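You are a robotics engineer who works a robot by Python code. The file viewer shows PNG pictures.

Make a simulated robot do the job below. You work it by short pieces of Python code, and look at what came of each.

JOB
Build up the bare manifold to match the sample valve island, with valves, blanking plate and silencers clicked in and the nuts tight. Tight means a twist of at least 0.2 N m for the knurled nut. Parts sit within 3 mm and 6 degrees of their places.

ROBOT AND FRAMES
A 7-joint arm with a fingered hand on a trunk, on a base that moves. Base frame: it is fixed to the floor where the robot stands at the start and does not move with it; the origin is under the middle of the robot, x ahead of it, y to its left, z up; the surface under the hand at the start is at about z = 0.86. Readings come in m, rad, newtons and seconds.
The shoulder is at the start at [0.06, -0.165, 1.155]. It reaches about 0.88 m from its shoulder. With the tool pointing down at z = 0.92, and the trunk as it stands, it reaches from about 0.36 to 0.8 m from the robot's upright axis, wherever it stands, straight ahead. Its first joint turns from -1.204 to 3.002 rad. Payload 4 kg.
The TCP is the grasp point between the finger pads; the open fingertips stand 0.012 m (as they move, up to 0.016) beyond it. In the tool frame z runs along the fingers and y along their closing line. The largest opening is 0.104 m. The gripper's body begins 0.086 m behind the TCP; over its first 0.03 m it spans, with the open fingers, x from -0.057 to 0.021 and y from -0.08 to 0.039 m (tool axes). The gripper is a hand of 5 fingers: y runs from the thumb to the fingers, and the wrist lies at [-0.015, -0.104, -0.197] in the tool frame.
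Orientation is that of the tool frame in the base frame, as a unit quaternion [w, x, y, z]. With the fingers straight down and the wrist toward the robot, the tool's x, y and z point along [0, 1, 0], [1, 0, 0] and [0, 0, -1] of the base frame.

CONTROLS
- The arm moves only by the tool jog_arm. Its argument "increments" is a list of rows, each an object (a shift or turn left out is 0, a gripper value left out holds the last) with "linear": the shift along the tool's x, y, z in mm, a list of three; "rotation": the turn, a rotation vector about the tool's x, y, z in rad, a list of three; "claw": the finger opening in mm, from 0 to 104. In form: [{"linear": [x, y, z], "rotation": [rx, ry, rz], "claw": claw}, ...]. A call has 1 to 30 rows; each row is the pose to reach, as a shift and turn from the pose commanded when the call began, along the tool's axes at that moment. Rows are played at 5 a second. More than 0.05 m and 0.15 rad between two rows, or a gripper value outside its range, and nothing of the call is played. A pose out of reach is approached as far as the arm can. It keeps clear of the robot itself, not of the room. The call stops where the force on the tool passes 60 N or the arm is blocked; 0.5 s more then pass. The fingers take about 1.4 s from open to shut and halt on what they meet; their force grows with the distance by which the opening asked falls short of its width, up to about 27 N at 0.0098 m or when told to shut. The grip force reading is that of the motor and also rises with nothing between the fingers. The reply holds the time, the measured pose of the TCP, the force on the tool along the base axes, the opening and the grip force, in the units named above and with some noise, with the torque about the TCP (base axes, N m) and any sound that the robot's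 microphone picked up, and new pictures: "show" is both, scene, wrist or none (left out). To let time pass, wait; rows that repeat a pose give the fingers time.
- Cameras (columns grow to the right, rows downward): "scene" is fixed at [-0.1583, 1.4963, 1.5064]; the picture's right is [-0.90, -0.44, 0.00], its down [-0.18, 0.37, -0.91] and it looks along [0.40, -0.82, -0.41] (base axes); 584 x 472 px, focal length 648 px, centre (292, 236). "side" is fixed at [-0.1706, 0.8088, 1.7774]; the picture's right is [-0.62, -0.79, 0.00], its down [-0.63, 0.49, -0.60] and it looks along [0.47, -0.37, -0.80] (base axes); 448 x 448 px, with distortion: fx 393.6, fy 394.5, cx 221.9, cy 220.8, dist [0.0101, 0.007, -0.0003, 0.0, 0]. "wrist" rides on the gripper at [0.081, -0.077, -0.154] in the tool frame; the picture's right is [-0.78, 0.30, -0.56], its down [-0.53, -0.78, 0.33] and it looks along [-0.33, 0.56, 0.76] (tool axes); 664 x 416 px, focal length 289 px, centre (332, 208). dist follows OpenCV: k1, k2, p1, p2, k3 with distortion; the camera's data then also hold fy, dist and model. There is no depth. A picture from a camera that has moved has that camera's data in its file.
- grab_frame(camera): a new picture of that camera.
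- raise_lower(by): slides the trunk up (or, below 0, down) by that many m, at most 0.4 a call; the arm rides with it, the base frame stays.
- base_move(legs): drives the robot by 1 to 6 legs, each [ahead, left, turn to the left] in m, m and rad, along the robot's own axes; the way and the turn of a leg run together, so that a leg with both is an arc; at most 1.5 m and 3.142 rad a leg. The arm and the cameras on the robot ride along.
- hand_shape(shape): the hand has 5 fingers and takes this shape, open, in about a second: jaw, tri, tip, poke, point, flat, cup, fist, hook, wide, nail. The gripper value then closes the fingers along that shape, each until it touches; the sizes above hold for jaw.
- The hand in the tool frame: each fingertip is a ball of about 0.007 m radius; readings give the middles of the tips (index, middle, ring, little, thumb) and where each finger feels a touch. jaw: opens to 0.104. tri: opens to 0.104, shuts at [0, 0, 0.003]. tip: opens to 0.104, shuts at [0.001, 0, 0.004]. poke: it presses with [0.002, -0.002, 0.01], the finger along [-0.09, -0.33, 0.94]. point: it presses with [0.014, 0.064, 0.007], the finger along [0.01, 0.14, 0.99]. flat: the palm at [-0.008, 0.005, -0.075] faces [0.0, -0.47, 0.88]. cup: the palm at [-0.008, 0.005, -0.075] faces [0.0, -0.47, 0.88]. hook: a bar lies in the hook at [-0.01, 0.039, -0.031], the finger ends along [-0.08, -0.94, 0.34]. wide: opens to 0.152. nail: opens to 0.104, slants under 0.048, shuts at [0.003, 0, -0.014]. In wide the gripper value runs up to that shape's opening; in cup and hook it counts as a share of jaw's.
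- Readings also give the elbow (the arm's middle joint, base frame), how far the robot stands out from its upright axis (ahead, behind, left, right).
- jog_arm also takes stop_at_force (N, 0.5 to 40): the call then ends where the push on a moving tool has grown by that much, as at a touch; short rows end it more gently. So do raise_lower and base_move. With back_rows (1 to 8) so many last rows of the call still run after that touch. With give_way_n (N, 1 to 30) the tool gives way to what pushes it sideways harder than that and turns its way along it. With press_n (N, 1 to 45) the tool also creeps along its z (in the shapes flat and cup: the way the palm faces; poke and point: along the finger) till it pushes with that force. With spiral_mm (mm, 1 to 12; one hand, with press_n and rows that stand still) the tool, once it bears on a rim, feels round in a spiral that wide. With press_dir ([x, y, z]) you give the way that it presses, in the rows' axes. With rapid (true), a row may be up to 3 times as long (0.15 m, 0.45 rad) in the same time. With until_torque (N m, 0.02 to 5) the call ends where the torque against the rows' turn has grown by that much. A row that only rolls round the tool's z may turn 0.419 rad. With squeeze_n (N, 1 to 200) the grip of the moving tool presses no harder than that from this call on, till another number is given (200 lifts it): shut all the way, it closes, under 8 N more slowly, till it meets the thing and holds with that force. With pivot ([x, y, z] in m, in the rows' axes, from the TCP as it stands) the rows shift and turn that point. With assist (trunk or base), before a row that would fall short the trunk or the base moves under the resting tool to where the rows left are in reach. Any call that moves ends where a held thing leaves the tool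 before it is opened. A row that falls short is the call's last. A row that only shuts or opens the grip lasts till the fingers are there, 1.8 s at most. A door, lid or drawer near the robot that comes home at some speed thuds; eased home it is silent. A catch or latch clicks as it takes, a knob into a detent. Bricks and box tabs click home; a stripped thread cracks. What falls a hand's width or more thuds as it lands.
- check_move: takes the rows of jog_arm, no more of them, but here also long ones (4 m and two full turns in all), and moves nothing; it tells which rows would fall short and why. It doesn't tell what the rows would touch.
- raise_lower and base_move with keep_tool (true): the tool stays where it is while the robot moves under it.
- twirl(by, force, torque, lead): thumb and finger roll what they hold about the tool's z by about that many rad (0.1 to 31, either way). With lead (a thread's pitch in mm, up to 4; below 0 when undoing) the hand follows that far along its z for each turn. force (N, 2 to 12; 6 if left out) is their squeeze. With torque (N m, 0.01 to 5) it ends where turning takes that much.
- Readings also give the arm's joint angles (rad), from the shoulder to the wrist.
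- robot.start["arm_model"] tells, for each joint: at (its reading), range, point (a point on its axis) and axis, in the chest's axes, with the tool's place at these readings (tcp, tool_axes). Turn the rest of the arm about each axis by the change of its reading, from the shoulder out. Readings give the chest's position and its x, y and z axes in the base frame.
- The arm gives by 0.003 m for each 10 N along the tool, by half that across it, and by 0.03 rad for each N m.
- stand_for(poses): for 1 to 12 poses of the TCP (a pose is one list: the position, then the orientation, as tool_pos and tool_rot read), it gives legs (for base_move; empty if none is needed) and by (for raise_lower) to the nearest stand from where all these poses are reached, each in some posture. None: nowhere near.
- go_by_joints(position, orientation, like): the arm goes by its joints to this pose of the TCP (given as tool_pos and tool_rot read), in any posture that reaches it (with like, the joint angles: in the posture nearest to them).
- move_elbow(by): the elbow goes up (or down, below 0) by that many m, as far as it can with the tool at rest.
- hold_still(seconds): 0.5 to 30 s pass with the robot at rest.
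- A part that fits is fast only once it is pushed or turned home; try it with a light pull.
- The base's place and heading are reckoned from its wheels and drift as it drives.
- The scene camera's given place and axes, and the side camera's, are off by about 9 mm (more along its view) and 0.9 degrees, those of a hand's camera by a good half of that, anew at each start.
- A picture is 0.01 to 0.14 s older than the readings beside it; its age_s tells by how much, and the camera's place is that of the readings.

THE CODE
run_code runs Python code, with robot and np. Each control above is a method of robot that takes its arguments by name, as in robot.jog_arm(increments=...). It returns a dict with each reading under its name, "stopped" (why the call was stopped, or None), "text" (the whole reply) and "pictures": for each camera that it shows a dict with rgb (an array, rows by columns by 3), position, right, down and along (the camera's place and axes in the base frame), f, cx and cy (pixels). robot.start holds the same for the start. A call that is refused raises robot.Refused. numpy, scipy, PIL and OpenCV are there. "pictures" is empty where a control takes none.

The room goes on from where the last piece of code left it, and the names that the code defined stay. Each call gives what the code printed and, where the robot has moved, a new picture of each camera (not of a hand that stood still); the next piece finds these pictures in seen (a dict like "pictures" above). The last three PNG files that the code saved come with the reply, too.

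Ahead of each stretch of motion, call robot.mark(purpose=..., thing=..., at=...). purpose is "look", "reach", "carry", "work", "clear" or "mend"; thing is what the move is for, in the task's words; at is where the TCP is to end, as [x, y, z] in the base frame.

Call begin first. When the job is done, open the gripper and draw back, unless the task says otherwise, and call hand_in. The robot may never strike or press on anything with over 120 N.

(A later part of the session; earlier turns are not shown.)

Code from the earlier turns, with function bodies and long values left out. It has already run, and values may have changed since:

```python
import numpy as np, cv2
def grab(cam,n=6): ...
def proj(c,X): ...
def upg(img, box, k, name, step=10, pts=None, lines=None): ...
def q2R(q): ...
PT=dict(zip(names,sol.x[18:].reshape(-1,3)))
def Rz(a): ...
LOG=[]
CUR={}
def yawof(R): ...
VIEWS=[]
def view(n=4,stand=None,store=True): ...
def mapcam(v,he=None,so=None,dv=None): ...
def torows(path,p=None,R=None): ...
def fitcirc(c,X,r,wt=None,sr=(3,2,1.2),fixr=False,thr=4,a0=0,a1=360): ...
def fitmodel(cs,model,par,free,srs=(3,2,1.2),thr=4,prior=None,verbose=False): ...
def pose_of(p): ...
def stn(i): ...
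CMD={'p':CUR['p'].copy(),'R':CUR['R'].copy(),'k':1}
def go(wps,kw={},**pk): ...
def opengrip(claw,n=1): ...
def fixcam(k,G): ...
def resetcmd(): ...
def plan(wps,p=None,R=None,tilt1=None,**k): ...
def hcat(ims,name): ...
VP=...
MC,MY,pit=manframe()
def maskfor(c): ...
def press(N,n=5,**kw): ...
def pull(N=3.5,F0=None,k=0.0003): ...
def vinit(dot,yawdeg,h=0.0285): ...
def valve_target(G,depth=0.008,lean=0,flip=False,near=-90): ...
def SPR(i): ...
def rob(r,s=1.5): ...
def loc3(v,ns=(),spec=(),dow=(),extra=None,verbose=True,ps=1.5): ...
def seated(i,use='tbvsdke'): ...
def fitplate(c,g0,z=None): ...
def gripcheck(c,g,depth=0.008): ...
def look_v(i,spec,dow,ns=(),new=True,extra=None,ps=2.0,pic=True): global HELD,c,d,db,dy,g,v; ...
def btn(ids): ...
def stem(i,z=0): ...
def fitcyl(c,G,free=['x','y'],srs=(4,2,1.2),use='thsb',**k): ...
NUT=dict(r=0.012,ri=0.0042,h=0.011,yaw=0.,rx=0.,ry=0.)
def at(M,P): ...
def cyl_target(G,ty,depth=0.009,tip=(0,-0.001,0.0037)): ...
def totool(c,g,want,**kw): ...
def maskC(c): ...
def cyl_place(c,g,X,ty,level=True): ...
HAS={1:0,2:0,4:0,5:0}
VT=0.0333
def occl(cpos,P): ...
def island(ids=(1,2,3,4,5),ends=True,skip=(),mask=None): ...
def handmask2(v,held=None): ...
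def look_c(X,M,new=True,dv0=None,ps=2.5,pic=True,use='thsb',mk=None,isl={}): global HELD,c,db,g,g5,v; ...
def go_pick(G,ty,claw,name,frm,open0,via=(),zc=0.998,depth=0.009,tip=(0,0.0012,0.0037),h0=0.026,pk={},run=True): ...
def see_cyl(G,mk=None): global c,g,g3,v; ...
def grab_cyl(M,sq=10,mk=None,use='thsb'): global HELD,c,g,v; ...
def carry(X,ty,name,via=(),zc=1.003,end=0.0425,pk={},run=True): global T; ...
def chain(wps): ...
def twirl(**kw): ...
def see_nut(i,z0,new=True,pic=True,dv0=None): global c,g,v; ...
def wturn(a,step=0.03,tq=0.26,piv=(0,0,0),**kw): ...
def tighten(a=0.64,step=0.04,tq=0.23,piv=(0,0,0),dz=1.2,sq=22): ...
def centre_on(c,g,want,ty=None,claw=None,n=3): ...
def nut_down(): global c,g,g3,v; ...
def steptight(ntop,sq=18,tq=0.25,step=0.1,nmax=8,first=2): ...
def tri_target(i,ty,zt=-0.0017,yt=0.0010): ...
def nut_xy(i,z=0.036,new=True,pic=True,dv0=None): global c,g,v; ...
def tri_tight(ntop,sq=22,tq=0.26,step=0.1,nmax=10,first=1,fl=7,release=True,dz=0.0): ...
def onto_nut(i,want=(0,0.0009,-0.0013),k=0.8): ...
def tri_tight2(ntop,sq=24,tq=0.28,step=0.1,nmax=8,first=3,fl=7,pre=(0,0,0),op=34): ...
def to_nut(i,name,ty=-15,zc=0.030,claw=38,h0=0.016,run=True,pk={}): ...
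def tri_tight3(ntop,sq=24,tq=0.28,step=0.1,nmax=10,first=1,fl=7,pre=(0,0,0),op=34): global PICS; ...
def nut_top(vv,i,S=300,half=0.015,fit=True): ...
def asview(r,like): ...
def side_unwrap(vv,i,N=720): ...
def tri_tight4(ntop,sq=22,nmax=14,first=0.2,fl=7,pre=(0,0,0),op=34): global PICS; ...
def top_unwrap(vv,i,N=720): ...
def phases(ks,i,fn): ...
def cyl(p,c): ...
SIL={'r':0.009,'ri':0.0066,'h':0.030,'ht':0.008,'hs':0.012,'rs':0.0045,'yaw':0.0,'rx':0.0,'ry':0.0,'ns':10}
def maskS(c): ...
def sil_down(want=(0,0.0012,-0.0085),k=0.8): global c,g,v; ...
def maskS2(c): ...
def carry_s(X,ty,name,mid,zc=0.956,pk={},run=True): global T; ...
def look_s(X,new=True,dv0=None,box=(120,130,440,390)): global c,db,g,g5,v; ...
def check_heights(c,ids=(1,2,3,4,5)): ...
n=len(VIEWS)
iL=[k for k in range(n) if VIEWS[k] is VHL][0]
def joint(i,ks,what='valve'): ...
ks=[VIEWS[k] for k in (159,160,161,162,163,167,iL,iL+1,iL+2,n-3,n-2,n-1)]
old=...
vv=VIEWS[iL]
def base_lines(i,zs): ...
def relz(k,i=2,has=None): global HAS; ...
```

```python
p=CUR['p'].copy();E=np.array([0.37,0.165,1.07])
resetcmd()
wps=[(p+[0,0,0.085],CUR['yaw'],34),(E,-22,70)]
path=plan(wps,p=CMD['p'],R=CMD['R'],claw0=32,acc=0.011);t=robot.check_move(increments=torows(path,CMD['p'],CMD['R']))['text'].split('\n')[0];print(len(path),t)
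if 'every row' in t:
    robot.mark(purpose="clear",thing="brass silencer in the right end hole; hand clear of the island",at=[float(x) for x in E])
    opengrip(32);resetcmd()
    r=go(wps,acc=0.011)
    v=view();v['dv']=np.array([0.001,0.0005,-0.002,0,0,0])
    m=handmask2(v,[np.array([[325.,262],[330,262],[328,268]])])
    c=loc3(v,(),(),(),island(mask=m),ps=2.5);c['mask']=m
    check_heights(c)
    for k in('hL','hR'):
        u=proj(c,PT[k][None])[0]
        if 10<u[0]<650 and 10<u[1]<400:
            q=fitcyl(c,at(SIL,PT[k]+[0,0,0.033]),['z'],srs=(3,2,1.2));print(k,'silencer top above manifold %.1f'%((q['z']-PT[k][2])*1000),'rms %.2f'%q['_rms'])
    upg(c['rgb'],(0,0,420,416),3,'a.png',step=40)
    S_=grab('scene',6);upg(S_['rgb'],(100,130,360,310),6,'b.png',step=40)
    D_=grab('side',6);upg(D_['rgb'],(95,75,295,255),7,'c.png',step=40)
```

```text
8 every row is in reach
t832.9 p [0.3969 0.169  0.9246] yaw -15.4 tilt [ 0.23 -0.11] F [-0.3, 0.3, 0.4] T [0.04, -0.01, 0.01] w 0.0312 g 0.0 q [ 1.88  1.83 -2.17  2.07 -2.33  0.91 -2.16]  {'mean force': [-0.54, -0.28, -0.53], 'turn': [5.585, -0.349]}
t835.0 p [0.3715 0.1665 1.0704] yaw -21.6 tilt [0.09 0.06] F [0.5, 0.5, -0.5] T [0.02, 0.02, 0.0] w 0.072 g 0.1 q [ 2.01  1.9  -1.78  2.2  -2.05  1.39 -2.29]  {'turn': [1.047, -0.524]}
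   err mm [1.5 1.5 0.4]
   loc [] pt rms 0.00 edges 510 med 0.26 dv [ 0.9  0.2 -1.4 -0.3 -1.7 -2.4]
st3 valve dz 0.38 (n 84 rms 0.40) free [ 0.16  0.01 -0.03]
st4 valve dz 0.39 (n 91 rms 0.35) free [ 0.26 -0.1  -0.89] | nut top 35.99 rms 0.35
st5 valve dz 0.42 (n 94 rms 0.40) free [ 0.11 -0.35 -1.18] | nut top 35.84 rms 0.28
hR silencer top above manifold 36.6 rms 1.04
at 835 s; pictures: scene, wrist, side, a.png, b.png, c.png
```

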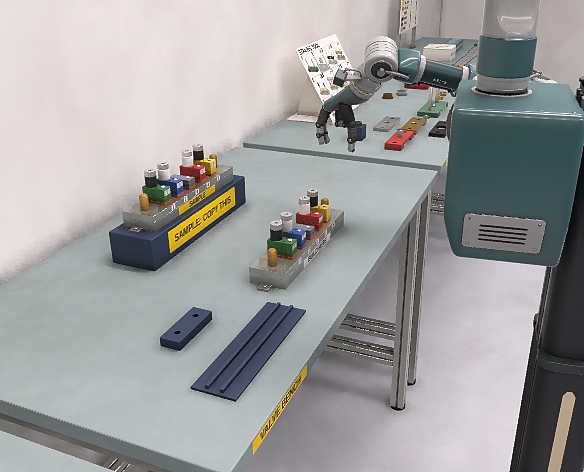

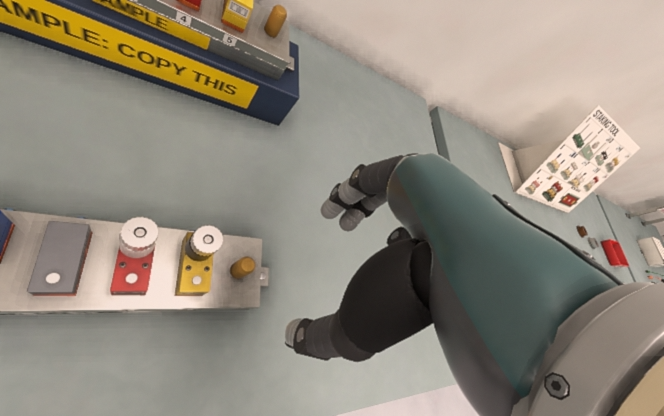

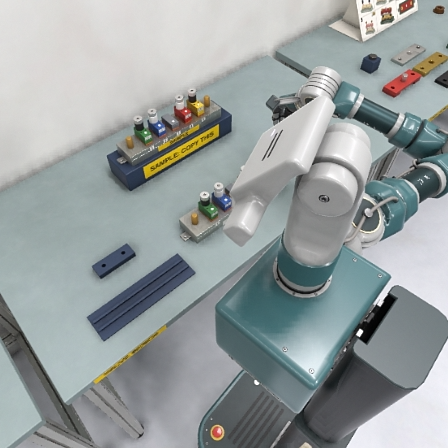

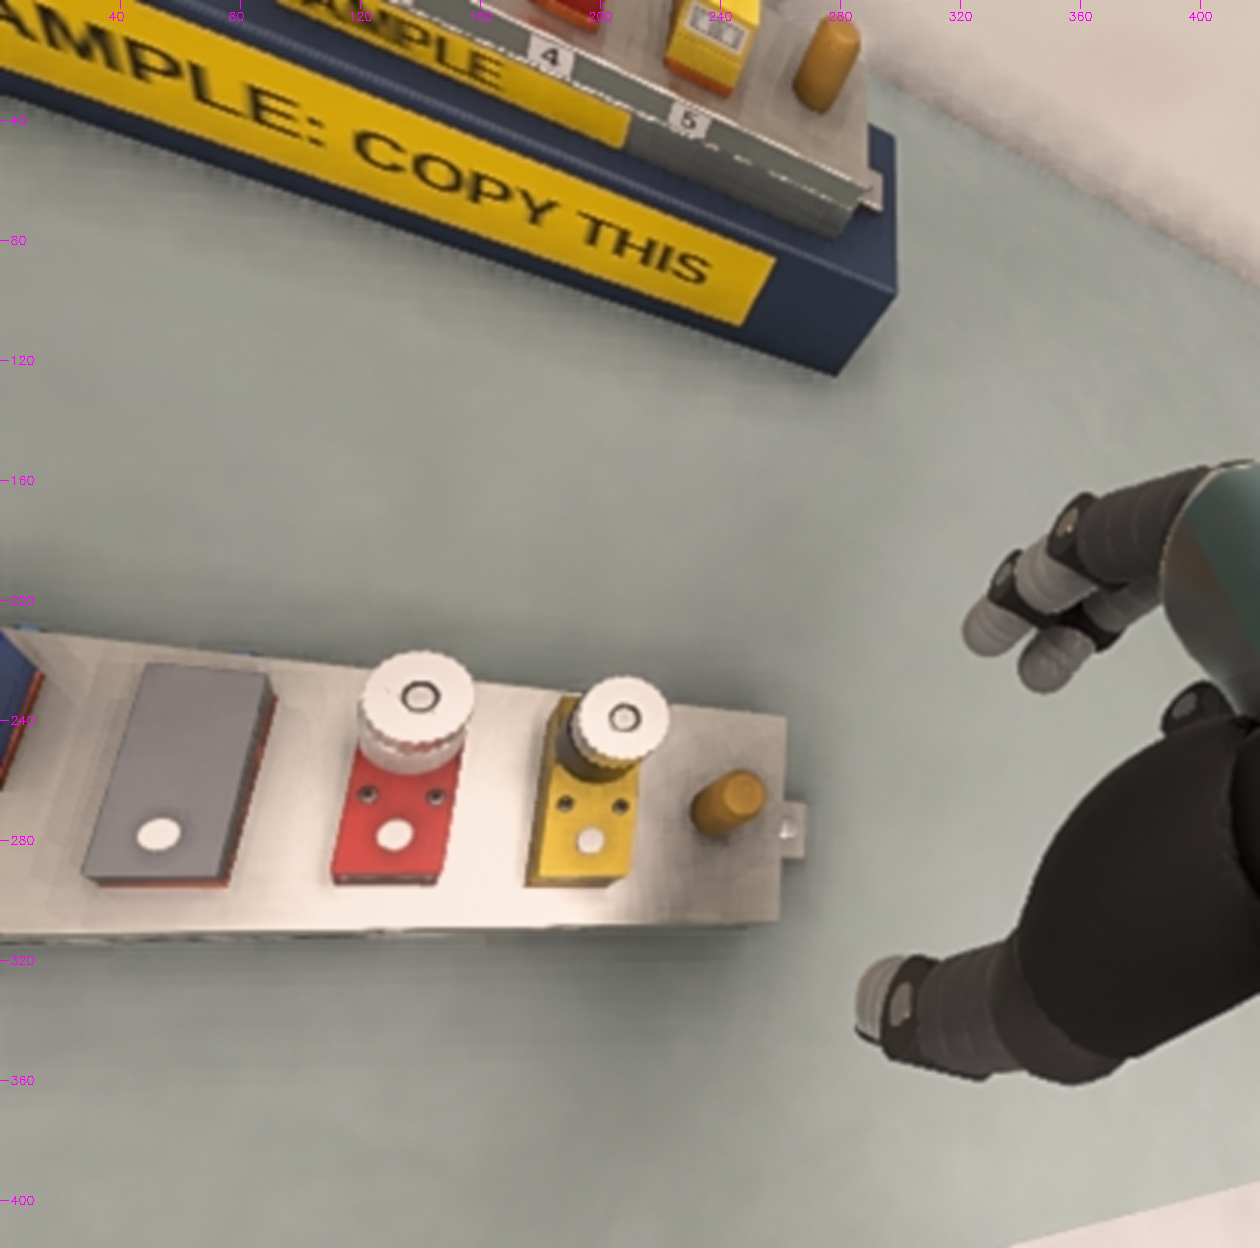

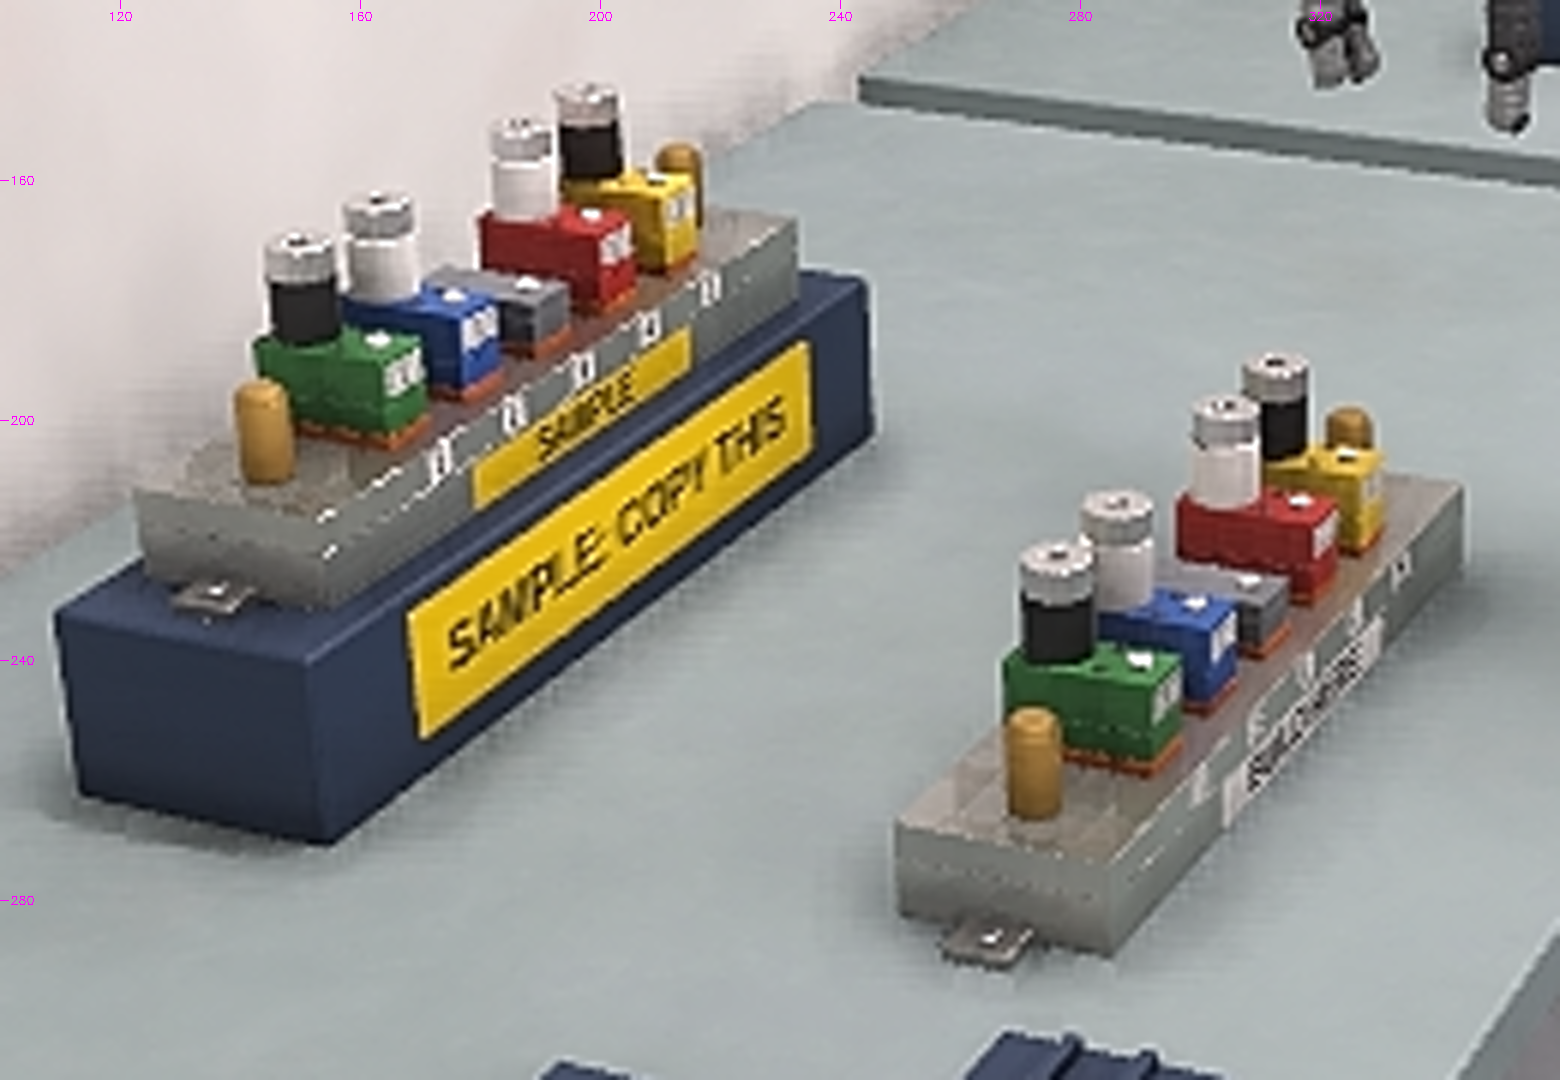

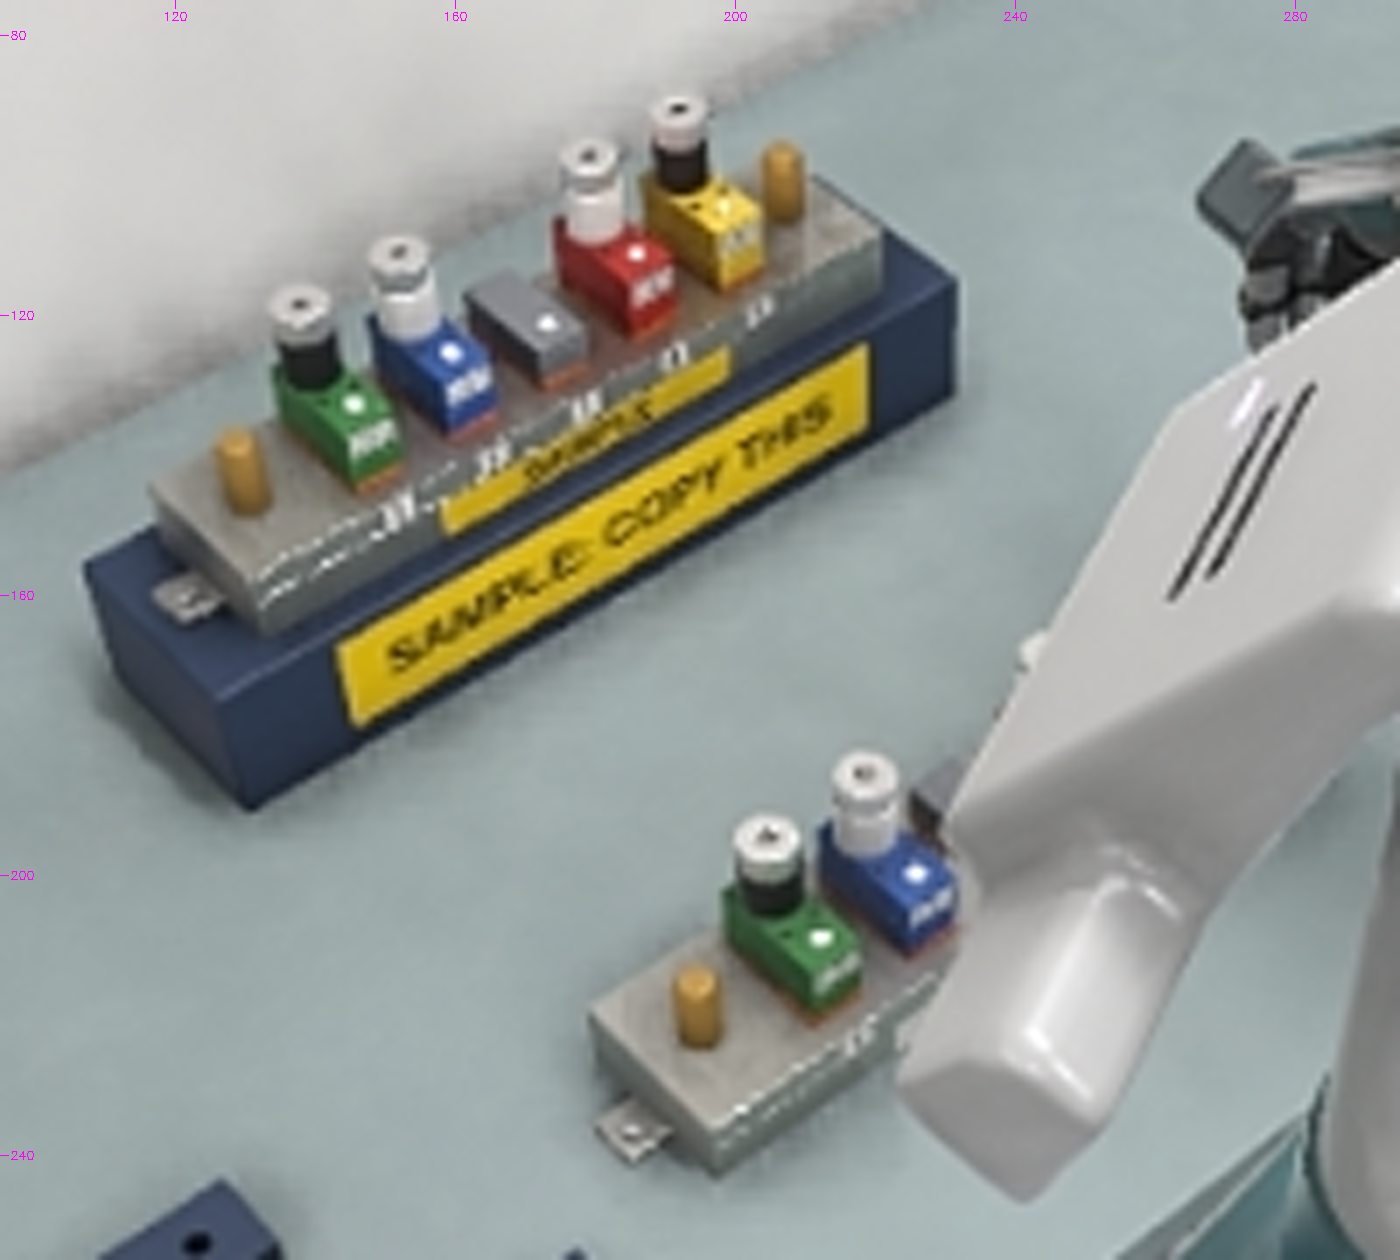

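```python
VF=v;cF=c
X=PT['hR']
for z in (0.032,0.033,0.034,0.036):
    q=fitcyl(cF,at(SIL,X+[0,0,z]),['x','y'],srs=(3,2,1.2));print(z,np.round((pose_of(q)[:3]-X)*1000,2),'rms %.2f'%q['_rms'])
vh=VIEWS[-2];ch=mapcam(vh,dv=vh['dv']);ch['mask']=maskS2(ch)
q=fitcyl([cF,ch],at(SIL,X+[-0.0007,-0.0007,0.033]),['x','y','z'],srs=(3,2,1.2));print('two views',np.round((pose_of(q)[:3]-X)*1000,2),'rms %.2f'%q['_rms'],q['_sd'])
print('hole in the manifold frame',Rz(-MY)@(PT['hR']-MC),Rz(-MY)@(PT['hL']-MC))
# where the empty hole was seen from close by
for k in (162,163):
    vv=VIEWS[k];cc=mapcam(vv,dv=vv['dv']);f=fitcirc(cc,X,0.0052,sr=(3,1.3));print(k,None if f is None else (np.round((f[0]-X)*1000,2),f[1:]))
a=upg(cF['rgb'],(215,240,275,295),12,None,step=20);b=upg(cF['rgb'],(215,240,275,295),12,None,lines=[proj(cF,l[0]) for l in cyl(q,cF)],step=20);hcat([a,b],'a.png')
cS=fixcam('S',S_)
L=[proj(cS,l[0]) for k in('hL','hR') for l in cyl(at(SIL,PT[k]+[0,0,0.0325]),cS)]+[proj(cS,l[0]) for i in(1,2,4,5) for l in cyl(dict(at(NUT,stem(i,0.036)),_use='t'),cS)]
upg(S_['rgb'],(255,180,345,275),12,'b.png',lines=L,step=20)
```

```text
0.032 [ 0.03 -1.58 32.  ] rms 0.44
0.033 [-0.18 -1.33 33.  ] rms 0.48
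0.034 [-0.39 -1.08 34.  ] rms 0.50
0.036 [-0.77 -0.58 36.  ] rms 0.53
two views [ 0.08 -1.8  31.04] rms 0.36 {'x': np.float64(0.00012601949876598096), 'y': np.float64(0.00016972238585124424), 'z': np.float64(0.0003870688715696937)}
hole in the manifold frame [ 0.0011 -0.147  -0.0001] [ 0.001   0.1482 -0.0001]
162 (array([-0.32, -2.48,  0.  ]), (np.float64(0.003836915311138186), np.float64(1.1769411783989243), np.float64(0.90625)))
163 (array([ 0.21, -0.15,  0.  ]), (np.float64(0.005182746964317487), np.float64(0.1371084637085899), np.float64(1.0)))
at 835 s; pictures: a.png, b.png
```

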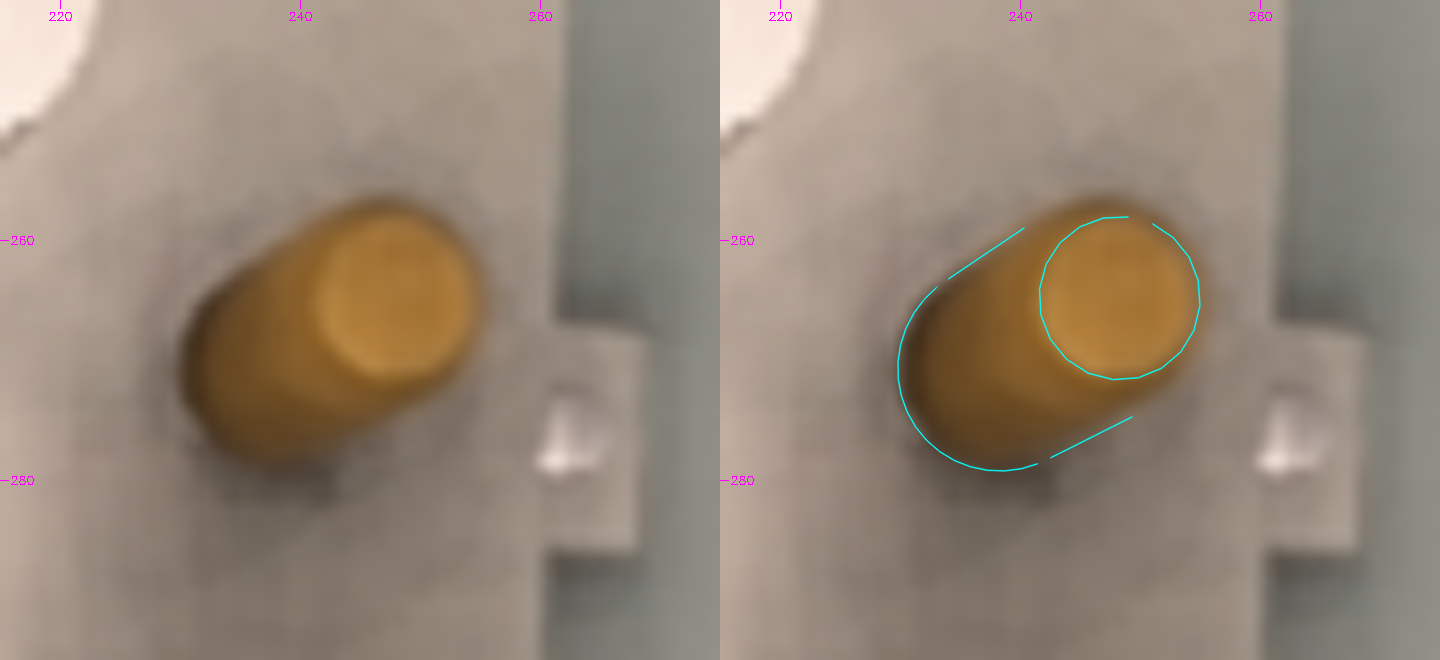

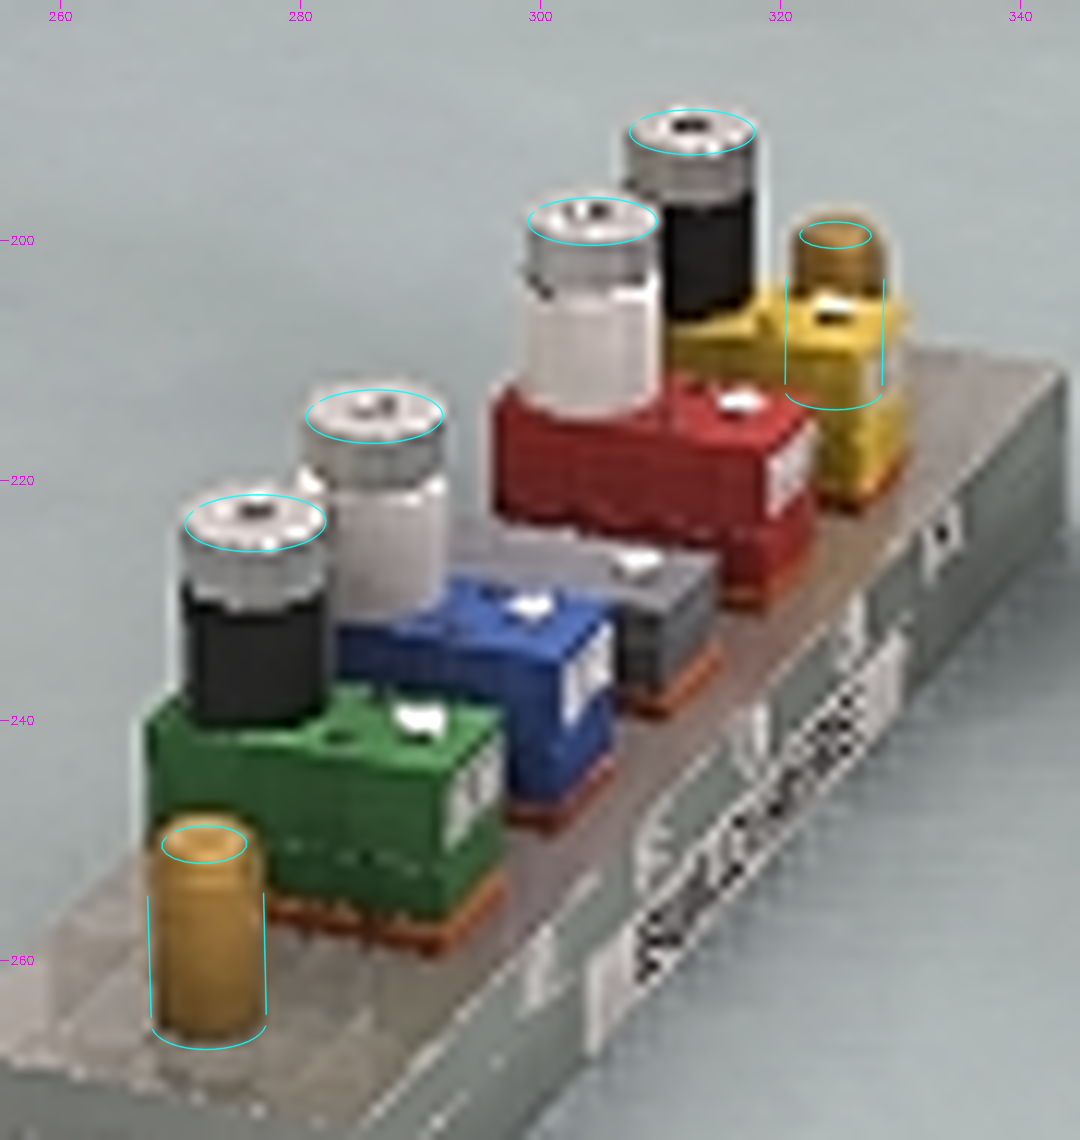

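Request:
hand_in()

```text
Handed in.
```

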